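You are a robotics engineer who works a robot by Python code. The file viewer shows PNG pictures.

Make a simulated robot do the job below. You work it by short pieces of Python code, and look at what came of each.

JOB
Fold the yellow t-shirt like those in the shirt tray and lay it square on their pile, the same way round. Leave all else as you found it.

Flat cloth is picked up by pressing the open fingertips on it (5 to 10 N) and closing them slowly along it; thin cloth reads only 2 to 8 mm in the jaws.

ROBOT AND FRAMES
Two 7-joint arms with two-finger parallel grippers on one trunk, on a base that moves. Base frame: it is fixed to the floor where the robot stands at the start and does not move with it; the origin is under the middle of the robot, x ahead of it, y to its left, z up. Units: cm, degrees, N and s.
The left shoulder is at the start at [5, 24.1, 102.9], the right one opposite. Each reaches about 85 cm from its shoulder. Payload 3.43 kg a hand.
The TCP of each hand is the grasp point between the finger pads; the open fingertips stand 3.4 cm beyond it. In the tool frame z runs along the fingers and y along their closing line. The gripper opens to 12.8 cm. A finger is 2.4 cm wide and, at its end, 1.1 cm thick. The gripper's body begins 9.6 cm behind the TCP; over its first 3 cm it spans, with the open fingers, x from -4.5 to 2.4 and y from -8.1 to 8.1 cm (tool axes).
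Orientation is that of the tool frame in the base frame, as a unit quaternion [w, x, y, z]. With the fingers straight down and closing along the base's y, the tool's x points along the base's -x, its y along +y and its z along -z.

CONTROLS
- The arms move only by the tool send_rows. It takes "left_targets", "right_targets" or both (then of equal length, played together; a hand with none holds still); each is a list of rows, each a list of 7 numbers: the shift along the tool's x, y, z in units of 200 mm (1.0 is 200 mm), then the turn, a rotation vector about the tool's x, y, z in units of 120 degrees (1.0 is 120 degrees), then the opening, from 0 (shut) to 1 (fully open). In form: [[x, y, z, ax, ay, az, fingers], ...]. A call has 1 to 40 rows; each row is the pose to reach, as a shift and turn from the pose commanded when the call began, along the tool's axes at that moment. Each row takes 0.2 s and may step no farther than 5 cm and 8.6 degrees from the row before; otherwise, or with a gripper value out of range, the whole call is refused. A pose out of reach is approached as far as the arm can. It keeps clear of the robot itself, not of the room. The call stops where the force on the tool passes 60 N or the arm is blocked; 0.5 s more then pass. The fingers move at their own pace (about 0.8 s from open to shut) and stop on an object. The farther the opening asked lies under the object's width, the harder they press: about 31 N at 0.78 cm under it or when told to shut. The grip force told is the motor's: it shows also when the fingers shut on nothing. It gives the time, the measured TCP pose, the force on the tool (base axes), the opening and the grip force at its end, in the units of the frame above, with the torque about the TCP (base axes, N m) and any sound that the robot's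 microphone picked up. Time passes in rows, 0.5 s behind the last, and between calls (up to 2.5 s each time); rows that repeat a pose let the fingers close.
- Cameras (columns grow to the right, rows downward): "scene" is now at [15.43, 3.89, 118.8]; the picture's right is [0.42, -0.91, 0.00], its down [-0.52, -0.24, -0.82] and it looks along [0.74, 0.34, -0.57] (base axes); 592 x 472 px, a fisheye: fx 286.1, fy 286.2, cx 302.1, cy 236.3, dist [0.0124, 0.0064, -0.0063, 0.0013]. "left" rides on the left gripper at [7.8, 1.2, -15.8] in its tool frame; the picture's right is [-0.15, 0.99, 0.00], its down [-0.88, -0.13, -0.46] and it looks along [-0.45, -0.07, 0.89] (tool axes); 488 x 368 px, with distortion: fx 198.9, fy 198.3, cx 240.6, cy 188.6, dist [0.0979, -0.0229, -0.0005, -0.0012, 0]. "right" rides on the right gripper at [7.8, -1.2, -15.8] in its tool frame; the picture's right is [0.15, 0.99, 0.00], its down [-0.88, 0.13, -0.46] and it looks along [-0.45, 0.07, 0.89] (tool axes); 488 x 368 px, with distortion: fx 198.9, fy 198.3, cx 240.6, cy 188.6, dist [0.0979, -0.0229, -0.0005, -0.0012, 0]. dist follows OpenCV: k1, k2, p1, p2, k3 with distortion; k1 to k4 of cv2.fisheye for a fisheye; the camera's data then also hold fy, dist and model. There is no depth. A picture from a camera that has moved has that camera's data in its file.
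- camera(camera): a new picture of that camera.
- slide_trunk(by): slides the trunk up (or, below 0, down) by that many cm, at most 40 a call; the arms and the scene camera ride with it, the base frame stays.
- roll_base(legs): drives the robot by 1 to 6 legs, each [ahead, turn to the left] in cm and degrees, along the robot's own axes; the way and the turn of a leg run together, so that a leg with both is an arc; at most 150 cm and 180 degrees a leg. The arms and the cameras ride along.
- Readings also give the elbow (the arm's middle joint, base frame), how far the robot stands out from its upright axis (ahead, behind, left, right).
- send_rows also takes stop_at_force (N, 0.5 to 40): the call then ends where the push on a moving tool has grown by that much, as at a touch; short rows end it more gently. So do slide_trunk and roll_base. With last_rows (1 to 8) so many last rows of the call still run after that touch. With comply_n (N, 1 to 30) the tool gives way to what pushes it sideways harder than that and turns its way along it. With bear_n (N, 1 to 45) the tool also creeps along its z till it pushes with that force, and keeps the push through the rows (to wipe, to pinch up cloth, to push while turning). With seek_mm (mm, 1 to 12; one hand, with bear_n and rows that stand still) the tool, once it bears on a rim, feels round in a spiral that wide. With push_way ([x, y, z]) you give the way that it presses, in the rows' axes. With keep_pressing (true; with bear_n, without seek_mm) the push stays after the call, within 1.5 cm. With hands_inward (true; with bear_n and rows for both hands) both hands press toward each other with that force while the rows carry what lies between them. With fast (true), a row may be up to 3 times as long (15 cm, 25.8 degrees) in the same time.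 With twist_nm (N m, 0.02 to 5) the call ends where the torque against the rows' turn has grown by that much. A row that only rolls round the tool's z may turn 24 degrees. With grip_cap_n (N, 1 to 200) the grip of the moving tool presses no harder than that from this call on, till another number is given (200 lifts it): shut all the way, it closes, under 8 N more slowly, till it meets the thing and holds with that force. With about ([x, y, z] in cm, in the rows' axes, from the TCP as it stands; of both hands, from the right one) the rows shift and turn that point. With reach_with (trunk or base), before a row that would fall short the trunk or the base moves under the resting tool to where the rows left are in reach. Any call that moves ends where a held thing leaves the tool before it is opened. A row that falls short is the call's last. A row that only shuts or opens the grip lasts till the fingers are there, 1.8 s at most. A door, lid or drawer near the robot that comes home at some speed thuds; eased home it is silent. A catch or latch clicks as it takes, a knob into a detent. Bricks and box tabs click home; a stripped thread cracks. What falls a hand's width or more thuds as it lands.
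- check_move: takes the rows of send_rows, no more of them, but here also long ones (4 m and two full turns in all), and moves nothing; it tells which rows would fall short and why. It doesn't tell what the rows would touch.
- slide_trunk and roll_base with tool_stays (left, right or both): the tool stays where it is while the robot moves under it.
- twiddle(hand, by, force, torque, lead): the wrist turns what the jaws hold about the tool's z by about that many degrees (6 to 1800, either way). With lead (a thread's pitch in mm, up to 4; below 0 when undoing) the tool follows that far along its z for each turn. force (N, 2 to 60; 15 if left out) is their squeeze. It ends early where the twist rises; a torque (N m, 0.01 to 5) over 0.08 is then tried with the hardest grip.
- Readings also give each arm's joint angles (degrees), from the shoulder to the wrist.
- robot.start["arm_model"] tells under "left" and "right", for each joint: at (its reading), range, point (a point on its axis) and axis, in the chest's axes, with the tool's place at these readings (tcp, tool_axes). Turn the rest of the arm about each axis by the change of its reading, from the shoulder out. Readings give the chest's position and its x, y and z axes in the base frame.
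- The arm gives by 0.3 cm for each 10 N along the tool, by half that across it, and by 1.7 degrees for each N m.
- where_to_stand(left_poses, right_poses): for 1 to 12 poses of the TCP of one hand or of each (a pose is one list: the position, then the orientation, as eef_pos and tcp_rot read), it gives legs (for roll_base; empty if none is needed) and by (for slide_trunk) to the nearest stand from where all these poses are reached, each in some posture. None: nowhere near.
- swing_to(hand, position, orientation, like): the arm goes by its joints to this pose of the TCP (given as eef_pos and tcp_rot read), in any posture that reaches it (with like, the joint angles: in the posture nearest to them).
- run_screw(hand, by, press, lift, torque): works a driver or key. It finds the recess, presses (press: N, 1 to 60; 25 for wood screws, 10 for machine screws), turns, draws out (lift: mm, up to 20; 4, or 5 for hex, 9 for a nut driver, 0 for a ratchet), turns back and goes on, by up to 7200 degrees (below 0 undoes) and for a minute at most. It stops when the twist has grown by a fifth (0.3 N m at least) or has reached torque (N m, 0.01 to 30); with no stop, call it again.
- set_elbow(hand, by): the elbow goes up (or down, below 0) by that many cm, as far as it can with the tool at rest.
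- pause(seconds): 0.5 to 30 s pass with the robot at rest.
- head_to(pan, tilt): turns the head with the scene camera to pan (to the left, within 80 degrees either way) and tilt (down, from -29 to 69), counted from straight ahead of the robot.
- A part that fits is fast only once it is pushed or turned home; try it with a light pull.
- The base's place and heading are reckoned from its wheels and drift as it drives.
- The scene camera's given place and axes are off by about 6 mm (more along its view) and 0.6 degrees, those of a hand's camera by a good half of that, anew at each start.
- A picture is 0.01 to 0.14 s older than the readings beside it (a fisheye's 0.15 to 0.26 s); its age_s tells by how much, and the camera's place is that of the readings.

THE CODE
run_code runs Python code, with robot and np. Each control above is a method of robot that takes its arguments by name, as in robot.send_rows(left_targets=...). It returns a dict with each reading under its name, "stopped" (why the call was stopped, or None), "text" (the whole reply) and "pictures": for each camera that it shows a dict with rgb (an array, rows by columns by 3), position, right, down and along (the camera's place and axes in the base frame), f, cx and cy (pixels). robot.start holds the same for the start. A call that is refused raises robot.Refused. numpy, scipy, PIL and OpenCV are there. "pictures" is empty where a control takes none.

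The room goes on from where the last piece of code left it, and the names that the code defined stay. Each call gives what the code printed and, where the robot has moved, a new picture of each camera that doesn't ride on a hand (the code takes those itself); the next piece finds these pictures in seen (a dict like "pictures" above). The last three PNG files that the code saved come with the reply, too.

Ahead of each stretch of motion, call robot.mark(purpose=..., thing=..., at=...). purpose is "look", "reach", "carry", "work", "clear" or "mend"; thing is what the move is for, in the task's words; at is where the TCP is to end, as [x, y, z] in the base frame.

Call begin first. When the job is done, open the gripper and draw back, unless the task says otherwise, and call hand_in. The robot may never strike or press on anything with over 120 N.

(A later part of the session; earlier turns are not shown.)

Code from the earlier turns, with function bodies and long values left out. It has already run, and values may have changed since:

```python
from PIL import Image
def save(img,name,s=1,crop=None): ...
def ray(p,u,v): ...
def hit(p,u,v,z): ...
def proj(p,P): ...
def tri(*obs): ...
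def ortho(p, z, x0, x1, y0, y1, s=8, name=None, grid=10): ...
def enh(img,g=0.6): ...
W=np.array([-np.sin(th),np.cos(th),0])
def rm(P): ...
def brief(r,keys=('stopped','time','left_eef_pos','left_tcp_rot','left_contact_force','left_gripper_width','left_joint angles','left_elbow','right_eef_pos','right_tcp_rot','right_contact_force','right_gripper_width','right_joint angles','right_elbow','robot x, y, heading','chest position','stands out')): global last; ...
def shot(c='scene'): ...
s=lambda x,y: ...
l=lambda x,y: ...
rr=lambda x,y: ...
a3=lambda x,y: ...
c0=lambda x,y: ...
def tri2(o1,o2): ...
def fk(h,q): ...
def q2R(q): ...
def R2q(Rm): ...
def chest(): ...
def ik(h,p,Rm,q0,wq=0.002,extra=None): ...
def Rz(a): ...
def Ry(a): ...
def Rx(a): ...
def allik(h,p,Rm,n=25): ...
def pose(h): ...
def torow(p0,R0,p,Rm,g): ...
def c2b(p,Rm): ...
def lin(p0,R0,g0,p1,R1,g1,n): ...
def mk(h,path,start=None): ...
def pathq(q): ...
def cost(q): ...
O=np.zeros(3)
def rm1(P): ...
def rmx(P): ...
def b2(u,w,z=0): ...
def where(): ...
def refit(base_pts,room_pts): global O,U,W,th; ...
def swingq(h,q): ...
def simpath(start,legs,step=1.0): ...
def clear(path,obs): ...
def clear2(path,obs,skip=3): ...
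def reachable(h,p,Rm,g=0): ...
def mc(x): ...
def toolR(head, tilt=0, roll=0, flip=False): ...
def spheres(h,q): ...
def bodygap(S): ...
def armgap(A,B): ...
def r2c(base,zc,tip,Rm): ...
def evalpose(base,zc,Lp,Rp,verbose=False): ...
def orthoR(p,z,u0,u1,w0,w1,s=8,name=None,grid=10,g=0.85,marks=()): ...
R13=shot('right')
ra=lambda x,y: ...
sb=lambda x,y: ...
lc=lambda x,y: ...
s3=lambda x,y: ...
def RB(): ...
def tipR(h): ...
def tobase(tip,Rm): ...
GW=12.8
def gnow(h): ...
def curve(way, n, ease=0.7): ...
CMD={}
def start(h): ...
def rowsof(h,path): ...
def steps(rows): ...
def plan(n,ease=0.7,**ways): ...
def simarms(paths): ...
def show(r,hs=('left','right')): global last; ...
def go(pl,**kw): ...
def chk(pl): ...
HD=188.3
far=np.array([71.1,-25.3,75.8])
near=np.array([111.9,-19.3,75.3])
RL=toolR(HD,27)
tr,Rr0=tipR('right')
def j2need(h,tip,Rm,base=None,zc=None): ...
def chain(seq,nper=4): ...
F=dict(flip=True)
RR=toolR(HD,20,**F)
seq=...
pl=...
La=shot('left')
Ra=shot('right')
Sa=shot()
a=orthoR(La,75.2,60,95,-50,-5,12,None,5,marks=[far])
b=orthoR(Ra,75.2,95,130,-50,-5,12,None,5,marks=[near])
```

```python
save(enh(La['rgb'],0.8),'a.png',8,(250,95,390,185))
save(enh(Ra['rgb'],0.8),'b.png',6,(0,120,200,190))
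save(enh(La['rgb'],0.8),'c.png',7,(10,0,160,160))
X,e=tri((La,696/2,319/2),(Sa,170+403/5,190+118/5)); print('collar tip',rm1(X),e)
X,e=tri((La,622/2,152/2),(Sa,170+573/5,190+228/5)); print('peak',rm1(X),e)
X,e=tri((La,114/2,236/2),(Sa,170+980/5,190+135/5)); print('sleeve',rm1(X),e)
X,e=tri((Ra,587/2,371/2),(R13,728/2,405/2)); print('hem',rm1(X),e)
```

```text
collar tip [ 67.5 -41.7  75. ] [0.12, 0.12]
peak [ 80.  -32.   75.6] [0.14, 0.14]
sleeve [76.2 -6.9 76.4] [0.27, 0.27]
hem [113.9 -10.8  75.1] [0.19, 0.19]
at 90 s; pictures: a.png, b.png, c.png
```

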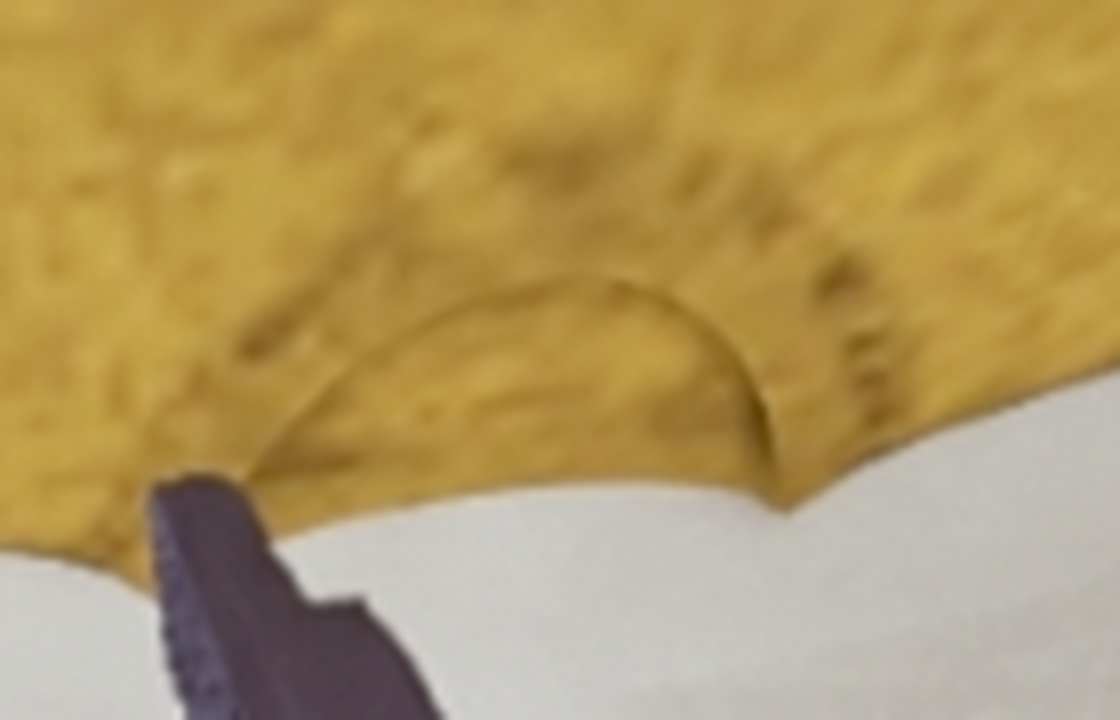

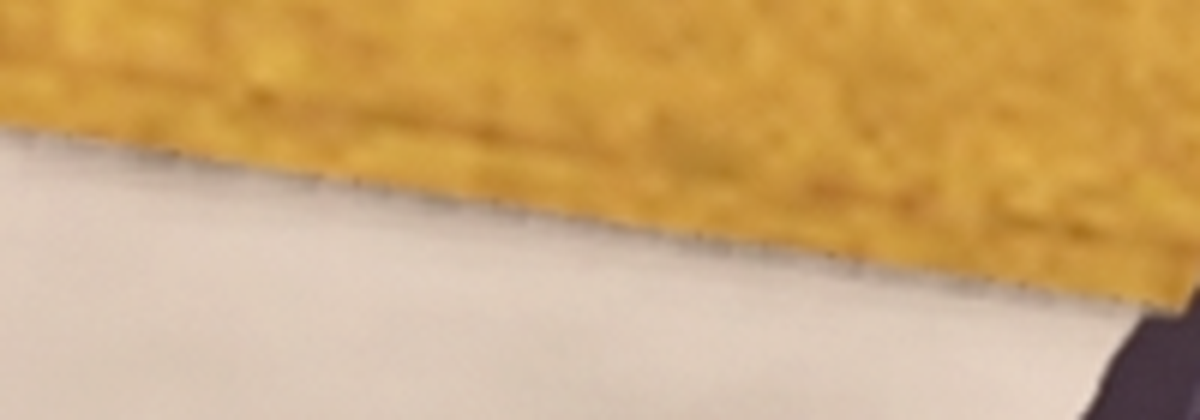

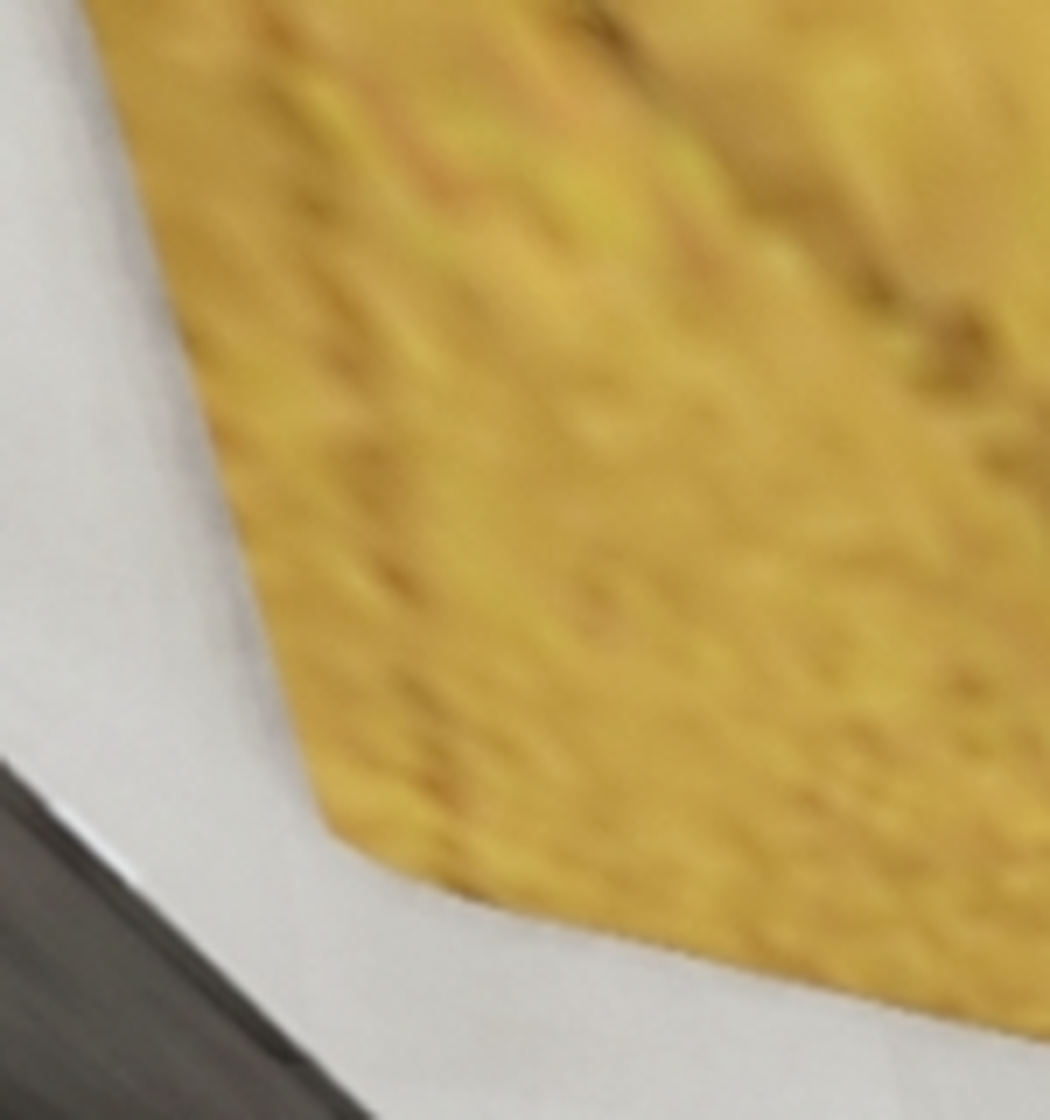

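```python
far=np.array([71.0,-25.0,75.9]); near=np.array([111.0,-19.5,75.8])
robot.mark(purpose='reach',thing='yellow t-shirt: pinch shoulder and hem on the right fold line',at=tobase(far,RL)[0].round(1).tolist())
pl=plan(6,left=[5.5,(1,far-0.9*RL[:,2],RL,5.5)],right=[5.5,(1,near-0.9*RR[:,2],RR,5.5)])
r=go(pl)
def hold(hs,g0,g1,n0,n1,n2):
    gs=[g0]*n0+list(np.linspace(g0,g1,n1+1)[1:])+[g1]*n2
    return {h+'_targets':[[0,0,0,0,0,0,float(g/GW)] for g in gs] for h in hs}
r=robot.send_rows(**hold(('left','right'),5.5,5.5,7,0,0),bear_n=8); CMD.clear(); show(r)
```

```text
left max step (np.float64(1.2), np.float64(0.0))
right max step (np.float64(1.2), np.float64(0.0))
stopped None t 91.2 base (153.7, -41.5, 130.1) zc 114.7
  left tip [71.29, -24.89, 76.81] z [-0.45, -0.07, -0.89] F [-0.2, 0.1, 0.9] w 5.51 grip 0.1 q [62.1, 32.8, -48.4, 40.2, 32.4, -73.6, 61.5] elb [104.2 -44.7 103.2]
  right tip [111.37, -19.38, 76.9] z [-0.34, -0.05, -0.94] F [0.0, 0.2, -0.1] w 5.5 grip 0.1 q [83.0, -6.6, -105.4, 78.0, -104.9, 56.8, 32.6] elb [145.2  -2.5 110.4]
>> ["left joints allow a turn about the tool's z of: [240.0, -120.0]", "right joints allow a turn about the tool's z of: [170.0, -200.0]"]
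stopped None t 92.9 base (153.7, -41.5, 130.1) zc 114.77
  left tip [70.56, -25.04, 75.67] z [-0.45, -0.06, -0.89] F [0.7, 0.2, 3.5] w 5.51 grip 0.0 q [63.1, 30.4, -48.4, 33.4, 32.0, -69.5, 59.3] elb [104.7 -43.5 103.4]
  right tip [110.75, -19.56, 75.54] z [-0.35, -0.05, -0.94] F [1.9, 0.3, 9.8] w 5.5 grip 0.0 q [81.1, -8.1, -106.2, 74.8, -105.6, 55.6, 31.4] elb [144.5  -3.5 109.5]
>> ['left_mean force: [0.36, 0.27, 2.43]', 'right_mean force: [0.11, 0.24, 1.89]', "left joints allow a turn about the tool's z of: [240.0, -120.0]", "right joints allow a turn about the tool's z of: [170.0, -200.0]"]
at 93 s; pictures: scene
```

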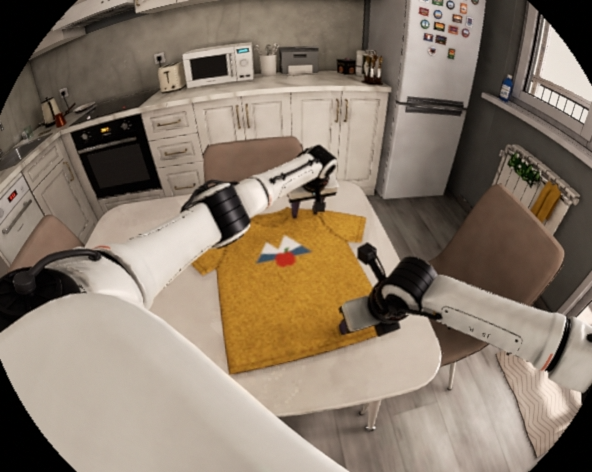

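```python
r=robot.send_rows(**hold(('left','right'),5.5,0,3,14,3),bear_n=8); CMD.clear(); show(r)
La=shot('left');Ra=shot('right');Sa=shot()
save(La['rgb'],'l.png',2);save(Ra['rgb'],'r.png',2); save(Sa['rgb'],'a.png',4,(170,170,430,400))
```

```text
stopped None t 102.0 base (153.7, -41.5, 130.1) zc 114.76
  left tip [70.51, -24.83, 75.63] z [-0.45, -0.06, -0.89] F [1.5, -1.0, 9.2] w 0.39 grip 30.9 q [63.4, 29.9, -47.7, 32.1, 31.7, -69.0, 58.7] elb [104.7 -43.2 103.6]
  right tip [110.6, -19.59, 75.49] z [-0.34, -0.05, -0.94] F [-0.2, -0.5, 10.0] w 0.61 grip 15.6 q [81.0, -8.4, -106.0, 74.2, -105.4, 55.7, 31.3] elb [144.5  -3.6 109.9]
>> ['left_mean force: [0.88, 0.35, 8.36]', 'right_mean force: [-0.12, -0.15, 8.36]', "left joints allow a turn about the tool's z of: [230.0, -120.0]", "right joints allow a turn about the tool's z of: [170.0, -200.0]"]
at 102 s; pictures: scene, l.png, r.png, a.png
```

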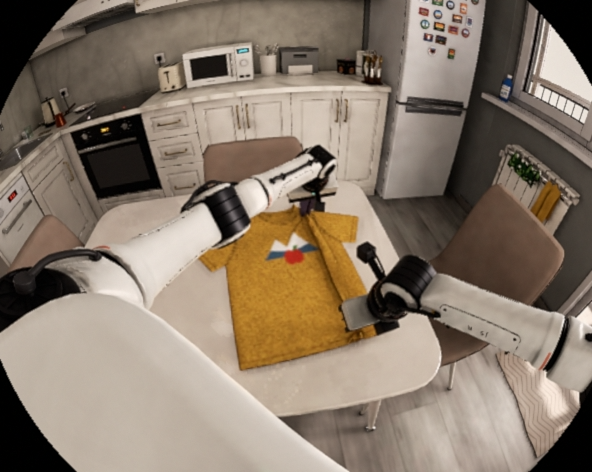

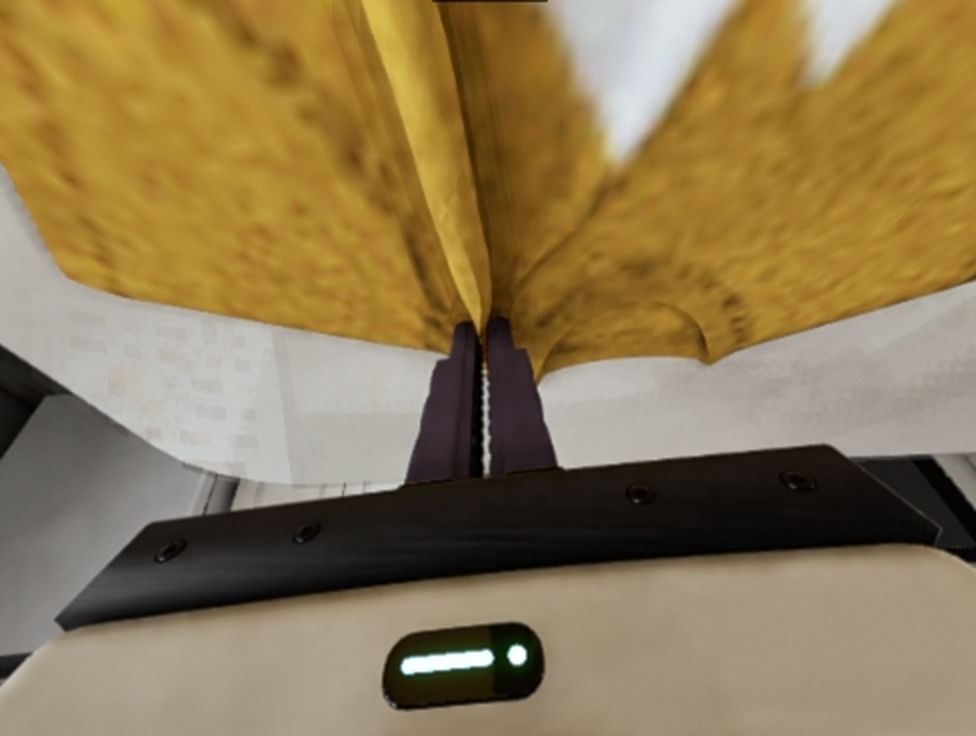

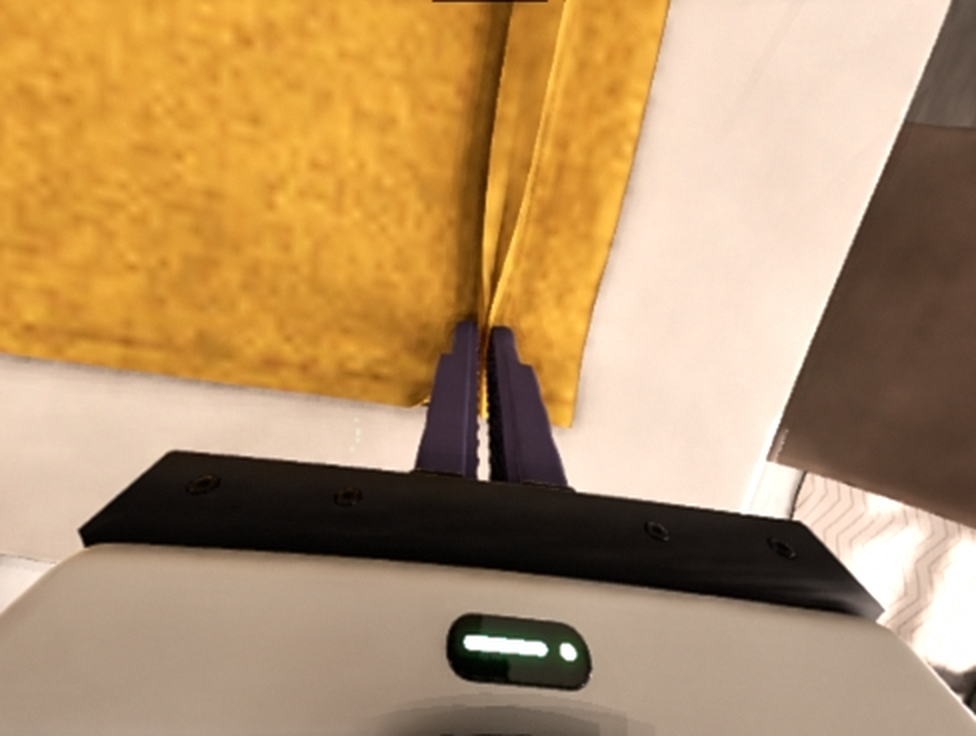

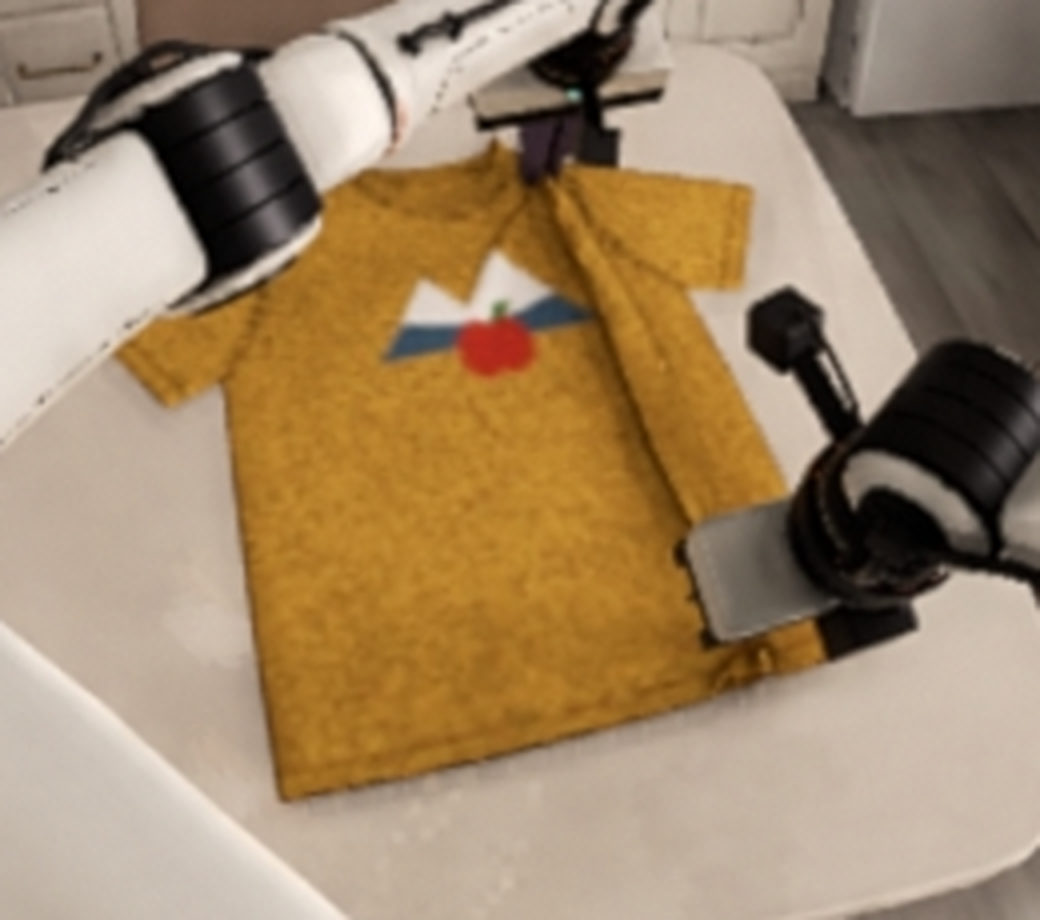

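```python
fl,_=tipR('left'); nr,_=tipR('right'); SPAN=np.linalg.norm(fl-nr); print(SPAN)
robot.mark(purpose='work',thing='yellow t-shirt: lift it by the fold line to turn it face down',at=b2(83,-5,117))
pl=plan(9,left=[0,(0.2,fl+[0,0,1.2],RL,0),(1,fl+[2,3,13],toolR(187.5,28,4),0)],right=[0,(0.2,nr+[0,0,1.2],RR,0),(1,nr+[2.2,2.6,13],toolR(187.5,20,**F),0)])
r=go(pl)
La=shot('left');Ra=shot('right');Sa=shot()
save(La['rgb'],'l.png',2);save(Ra['rgb'],'r.png',2); save(Sa['rgb'],'a.png',4,(170,150,450,400))
```

```text
40.42379630759003
left max step (np.float64(2.4), np.float64(1.0))
right max step (np.float64(2.4), np.float64(0.2))
stopped None t 104.4 base (153.7, -41.5, 130.1) zc 114.69
  left tip [72.42, -22.03, 88.07] z [-0.47, -0.01, -0.88] F [0.4, 0.2, 0.6] w 0.39 grip 30.4 q [68.0, 35.3, -44.1, 52.6, 32.1, -87.0, 62.1] elb [102.9 -45.2 106.2]
  right tip [113.09, -16.94, 88.07] z [-0.33, -0.04, -0.94] F [-1.5, -0.3, -0.5] w 0.55 grip 31.0 q [93.7, 0.0, -96.4, 86.5, -96.0, 66.9, 31.1] elb [147.1   0.3 116.6]
>> ["left joints allow a turn about the tool's z of: [240.0, -140.0]", "right joints allow a turn about the tool's z of: [140.0, -200.0]"]
at 105 s; pictures: scene, l.png, r.png, a.png
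```

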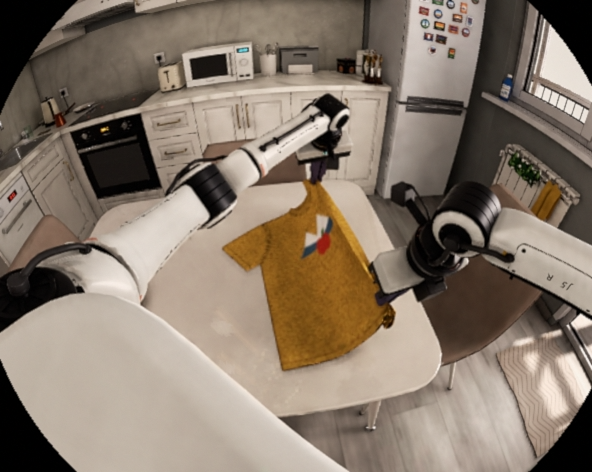

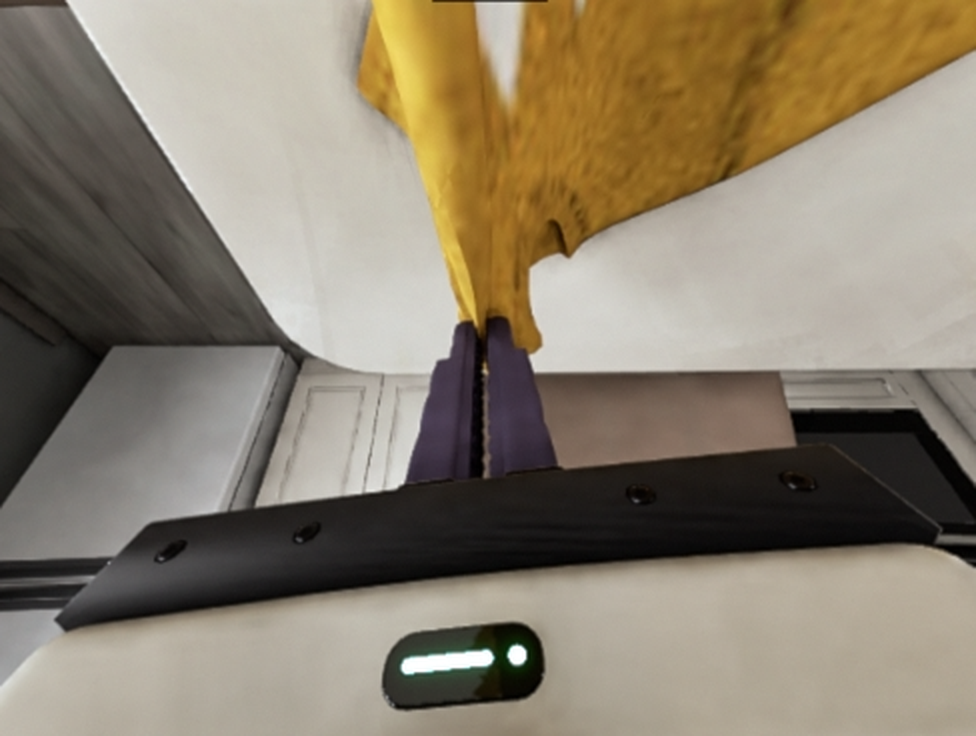

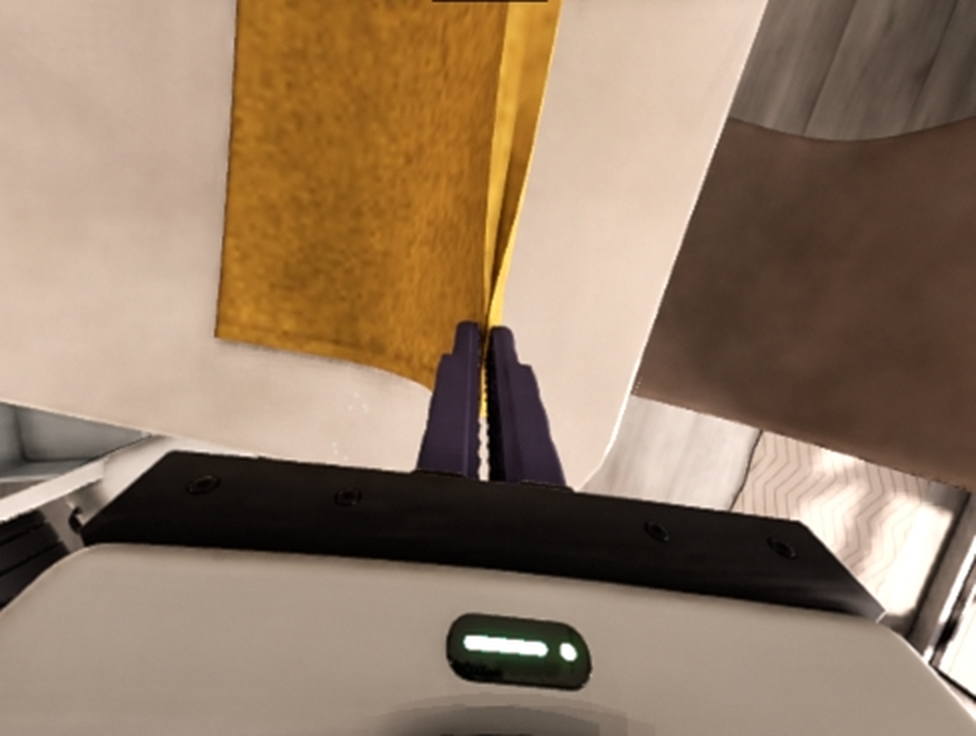

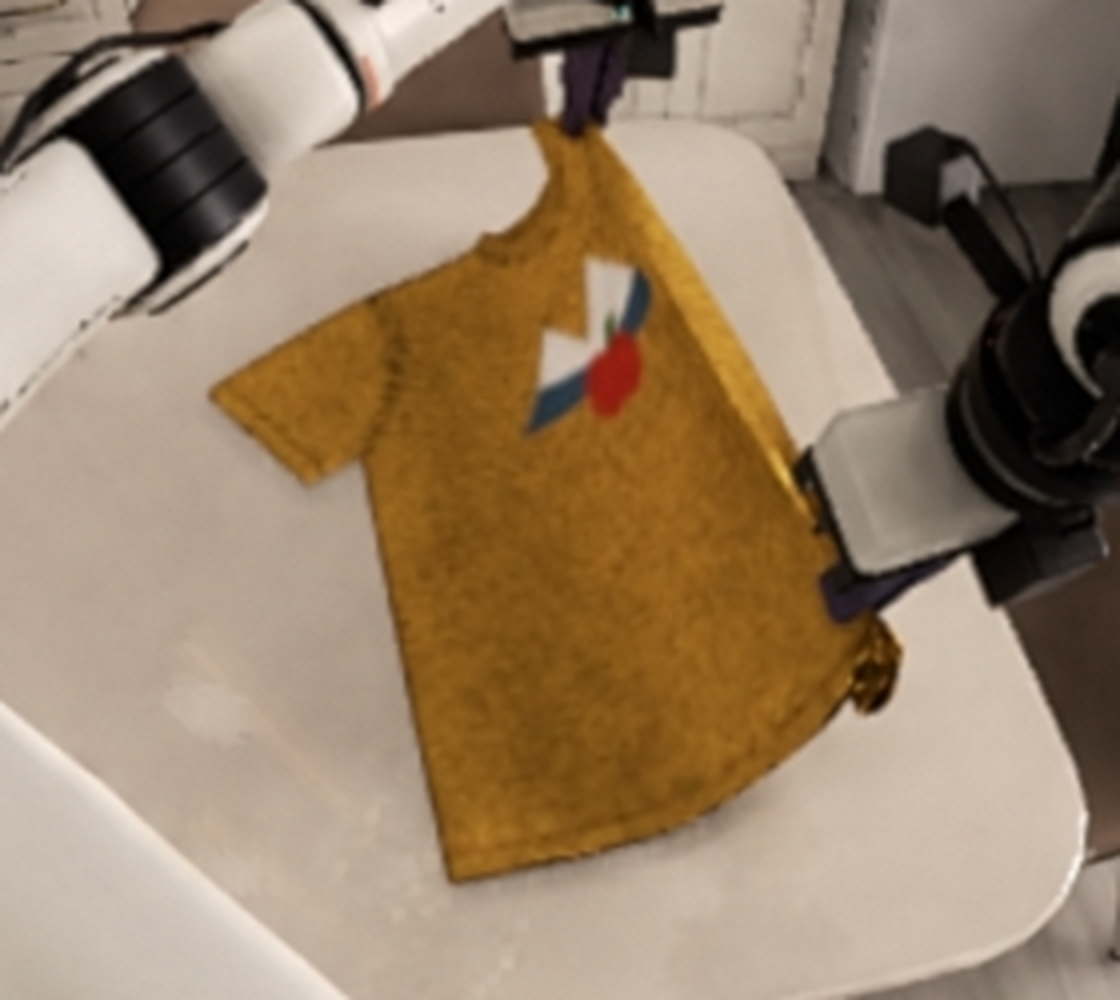

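```python
CMD.clear()
tF=np.array([83,-4.5,114.]); tN=np.array([123.7,-2.5,113.])
print(np.linalg.norm(tF-tN))
pl=plan(16,left=[0,(1,tF,toolR(183,35,22),0)],right=[0,(1,tN,toolR(183,22,5,**F),0)])
chk(pl); simarms(pl[1])
```

```text
40.761378779427965
left max step (np.float64(2.7), np.float64(1.7))
right max step (np.float64(2.6), np.float64(0.6))
every row is in reach
gaps arm/body [15.9 13.5 11. ] lowest link 100.4 {'left': array([ 92. ,  16.8, -43.4,  52.7,  28. , -97.4,  73.5]), 'right': array([115.4,  25. , -80.2,  91.3, -76.9,  89.5,  16.8])}
at 105 s; pictures: scene
```

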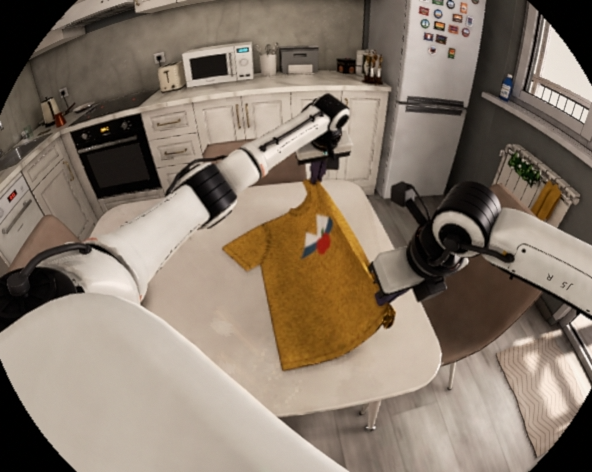

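```python
r=go(pl)
La=shot('left');Ra=shot('right');Sa=shot()
save(La['rgb'],'l.png',2);save(Ra['rgb'],'r.png',2); save(Sa['rgb'],'a.png',3,(250,50,560,400))
```

```text
stopped None t 108.9 base (153.7, -41.5, 130.1) zc 114.85
  left tip [83.23, -4.37, 114.01] z [-0.59, 0.28, -0.76] F [-0.4, -0.5, -0.7] w 0.39 grip 31.7 q [92.0, 17.3, -44.4, 53.5, 29.1, -97.3, 74.3] elb [106.7 -35.4 117.2]
  right tip [123.39, -2.46, 112.85] z [-0.38, 0.06, -0.92] F [0.4, 0.2, -0.2] w 0.55 grip 31.3 q [115.4, 24.7, -80.9, 90.9, -76.9, 88.8, 16.4] elb [160.1   4.9 127.7]
>> ["left joints allow a turn about the tool's z of: [260.0, -120.0]", "right joints allow a turn about the tool's z of: [160.0, -190.0]"]
at 109 s; pictures: scene, l.png, r.png, a.png
```

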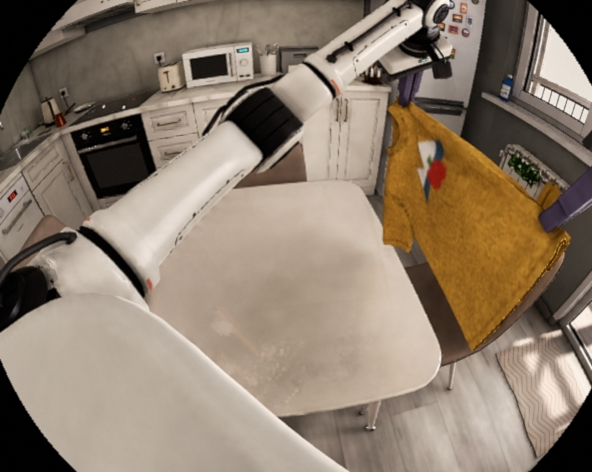

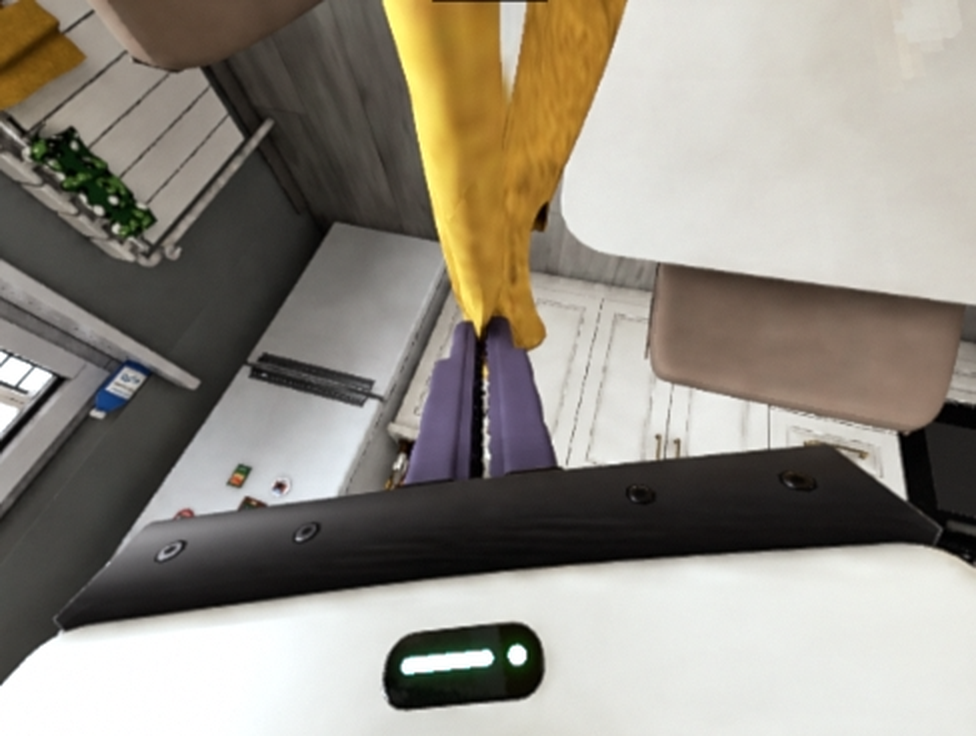

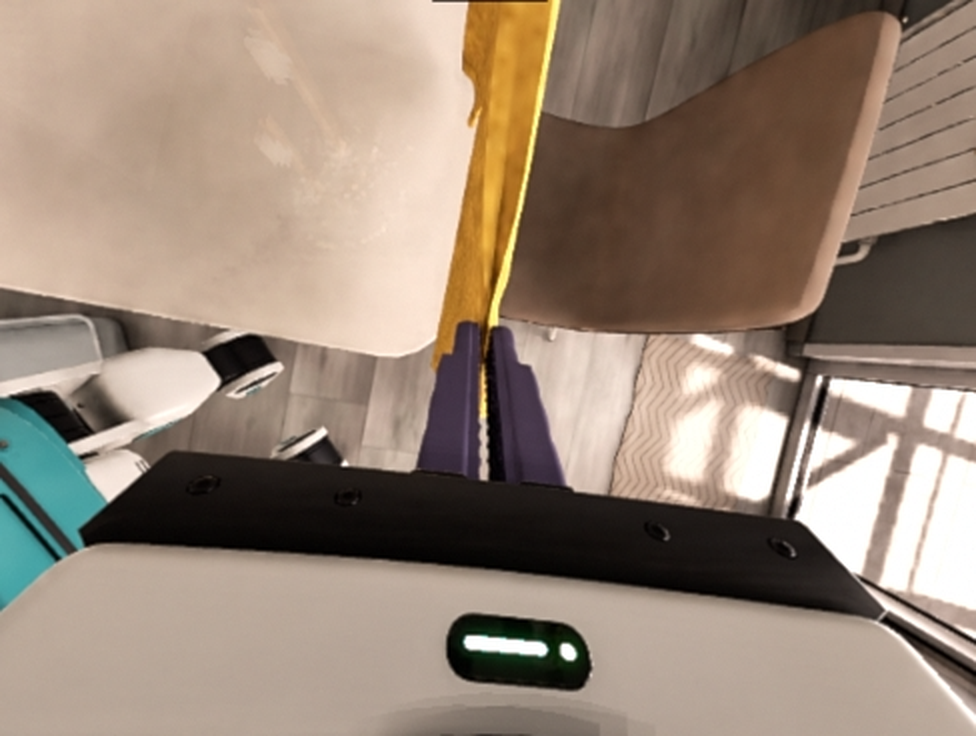

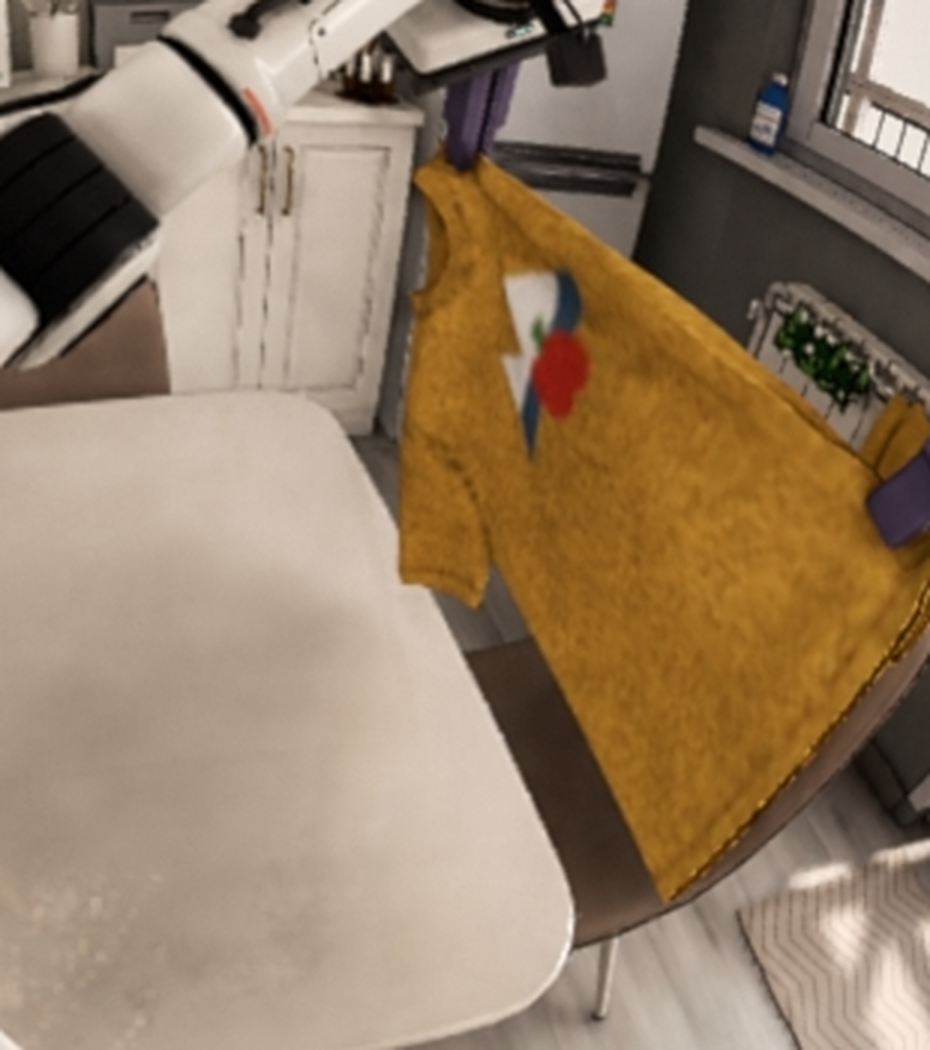

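```python
def onw(p,x,y,w0):
    o,d=ray(p,x,y); return rm1(o+d*(w0-(o-O)@W)/(d@W))
for n,(x,y) in dict(sl=(402,580),sl2=(478,605),hem=(668,898),pit=(495,565)).items(): print(n,onw(Sa,250+x/3,50+y/3,-4),onw(Sa,250+x/3,50+y/3,-2.5))
def laypath(eF,eN,RF,RN):
    return dict(left=[0,(0.12,tF+[0,-4,-3],toolR(183,35,22),0),(0.55,tF+(eF-tF)*0.55+[0,-0.5,0],toolR(185,28,24),0),(1,eF,RF,0)],
      right=[0,(0.12,tN+[0,-3,-2.5],toolR(183,22,5,**F),0),(0.55,tN+(eN-tN)*0.55,toolR(185,22,0,**F),0),(1,eN,RN,0)])
for eN,tilt,roll in [([123.3,-37,76.5],22,0),([123.3,-37,76.5],20,-10),([121,-36,76.5],25,0),([121,-35,76.5],25,0),([123,-34,76.5],22,0),([120,-36,76.5],30,0)]:
    eN=np.array(eN,float); eF=eN+40.3*np.array([np.cos(np.radians(189)),np.sin(np.radians(189)),0])
    print(eN,tilt,roll,j2need('right',eN,toolR(189,tilt,roll,**F)))
    pl=plan(18,**laypath(eF,eN,toolR(189,25,28),toolR(189,tilt,roll,**F))); chk(pl)
```

```text
sl [86.  -4.  74.6] [83.4 -2.5 72. ]
sl2 [98.8 -4.  84. ] [96.8 -2.5 81.8]
hem [127.1  -4.   88.3] [126.5  -2.5  86.3]
pit [99.2 -4.  88.6] [97.2 -2.5 86.6]
[123.3 -37.   76.5] 22 0 (np.float64(40.3), np.float64(-15.0))
left max step (np.float64(4.6), np.float64(1.6))
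right max step (np.float64(4.4), np.float64(1.3))
every row is in reach
[123.3 -37.   76.5] 20 -10 (np.float64(40.5), np.float64(-10.3))
left max step (np.float64(4.6), np.float64(1.6))
right max step (np.float64(4.4), np.float64(1.6))
every row is in reach
[121.  -36.   76.5] 25 0 (np.float64(41.0), np.float64(-14.0))
left max step (np.float64(4.5), np.float64(1.6))
right max step (np.float64(4.3), np.float64(1.3))
every row is in reach
[121.  -35.   76.5] 25 0 (np.float64(40.7), np.float64(-12.5))
left max step (np.float64(4.4), np.float64(1.6))
right max step (np.float64(4.3), np.float64(1.3))
every row is in reach
[123.  -34.   76.5] 22 0 (np.float64(39.7), np.float64(-10.8))
left max step (np.float64(4.3), np.float64(1.6))
right max step (np.float64(4.2), np.float64(1.3))
every row is in reach
[120.  -36.   76.5] 30 0 (np.float64(40.3), np.float64(-11.9))
left max step (np.float64(4.5), np.float64(1.6))
right max step (np.float64(4.4), np.float64(1.4))
every row is in reach
at 109 s; pictures: scene
```

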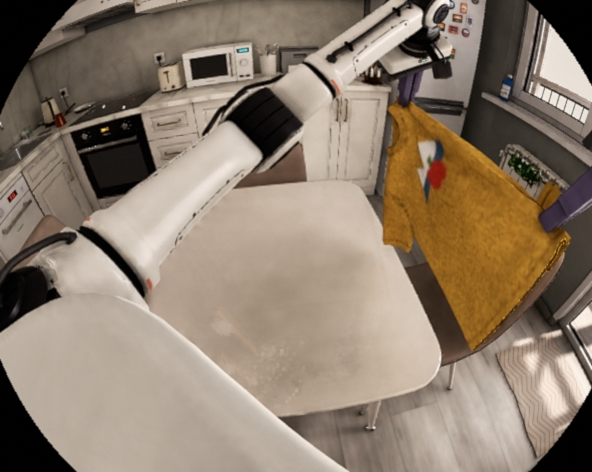

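```python
eN=np.array([121.8,-36.5,76.7]); eF=eN+40.3*np.array([np.cos(np.radians(189.5)),np.sin(np.radians(189.5)),0])+[0,0,0.2]
RF=toolR(189,25,28); RN=toolR(189,24,0,**F)
robot.mark(purpose='work',thing='yellow t-shirt: lay it face down with the first side folded over',at=tobase(eF,RF)[0].round(1).tolist())
pl=plan(22,**laypath(eF,eN,RF,RN)); chk(pl)
r=go(pl)
La=shot('left');Ra=shot('right');Sa=shot()
save(La['rgb'],'l.png',2);save(Ra['rgb'],'r.png',2); save(Sa['rgb'],'a.png',4,(170,170,450,420))
```

```text
left max step (np.float64(3.7), np.float64(1.3))
right max step (np.float64(3.6), np.float64(1.1))
every row is in reach
stopped None t 114.0 base (153.7, -41.5, 130.1) zc 114.72
  left tip [82.23, -43.05, 76.9] z [-0.49, 0.36, -0.8] F [0.9, 0.0, -0.8] w 0.38 grip 31.0 q [-2.9, 99.5, -38.1, 106.0, 39.0, -21.0, 121.5] elb [107.3 -71.9 118.5]
  right tip [121.61, -36.49, 76.66] z [-0.4, -0.07, -0.91] F [0.1, -0.2, 0.0] w 0.55 grip 30.9 q [82.7, -17.6, -111.5, 104.3, -126.3, 64.8, 74.8] elb [142.   -7.7 110.2]
>> ["left joints allow a turn about the tool's z of: [360.0, -60.0]", "right joints allow a turn about the tool's z of: [140.0, 0.0]"]
at 115 s; pictures: scene, l.png, r.png, a.png
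```

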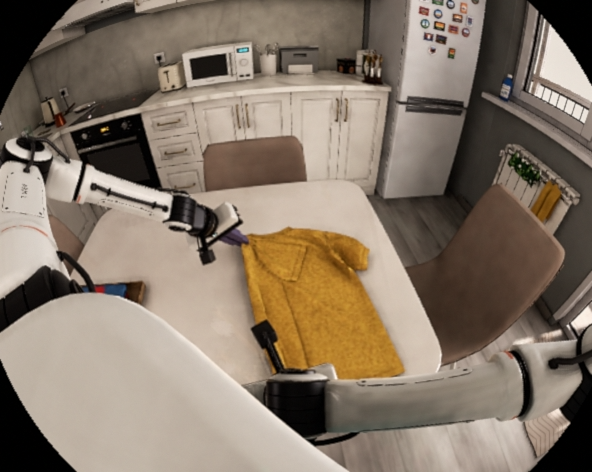

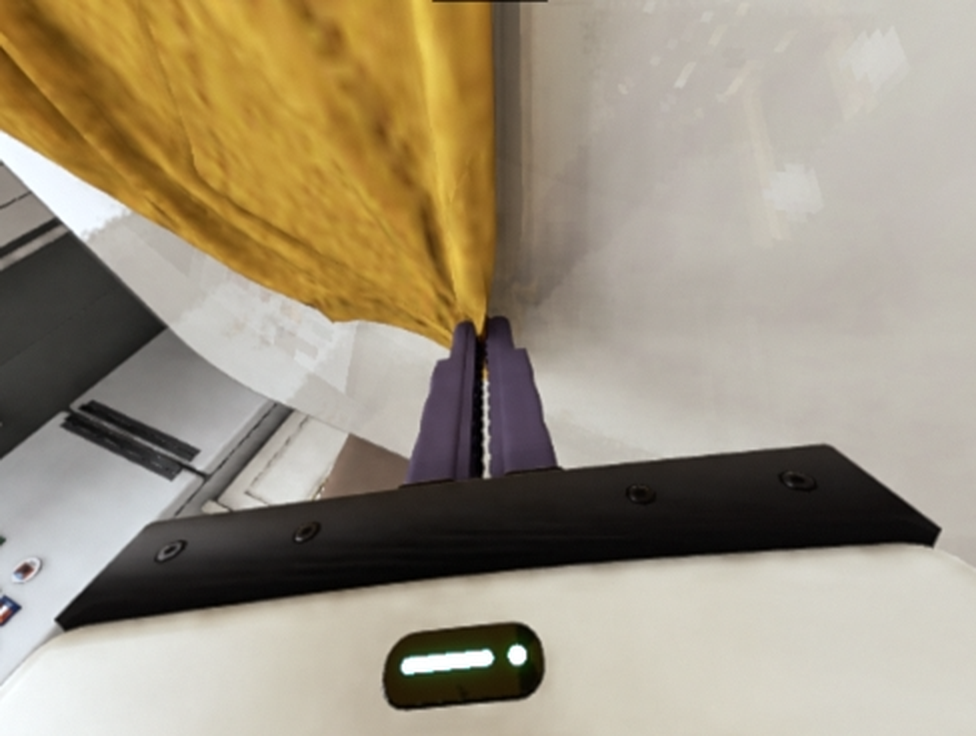

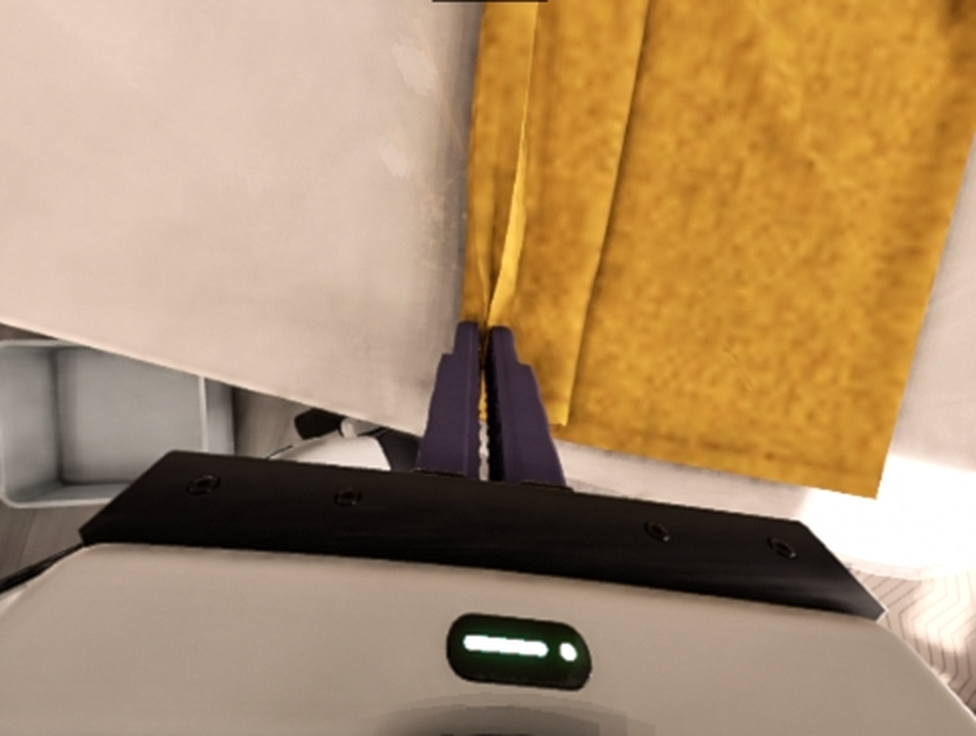

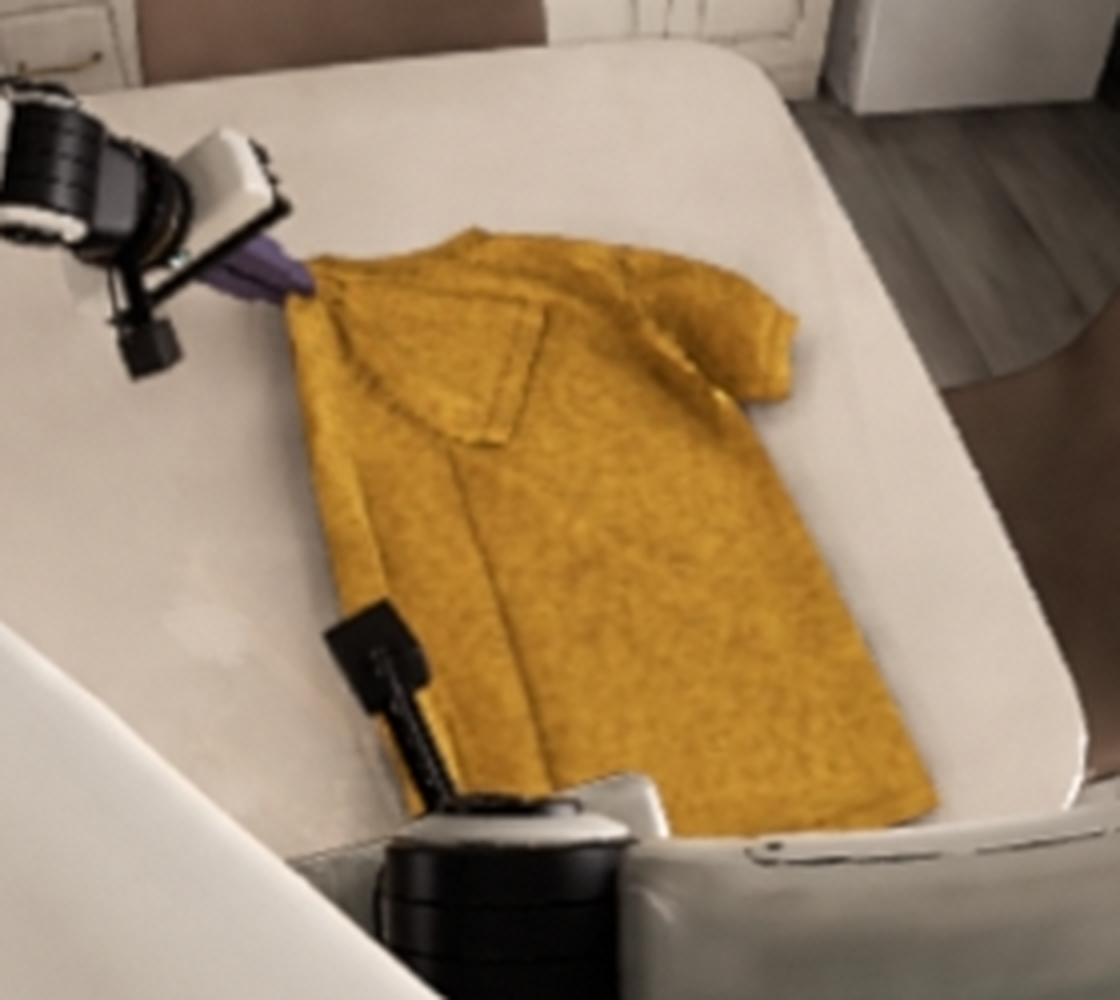

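```python
a=orthoR(Sa,75.5,70,132,-55,2,14,'a.png',5); orthoR(Ra,75.5,100,132,-45,2,14,'b.png',5)
print(rm1(hit(Ra,877/2,498/2,75.4)),rm1(hit(Ra,975/2,140/2,75.4)),rm1(hit(Ra,568/2,423/2,76)),rm1(hit(Ra,648/2,2/2,76)))
```

```text
[123.5 -12.9  75.4] [104.  -14.7  75.4] [124.4 -30.7  76. ] [103.4 -33.4  76. ]
at 115 s; pictures: a.png, b.png
```

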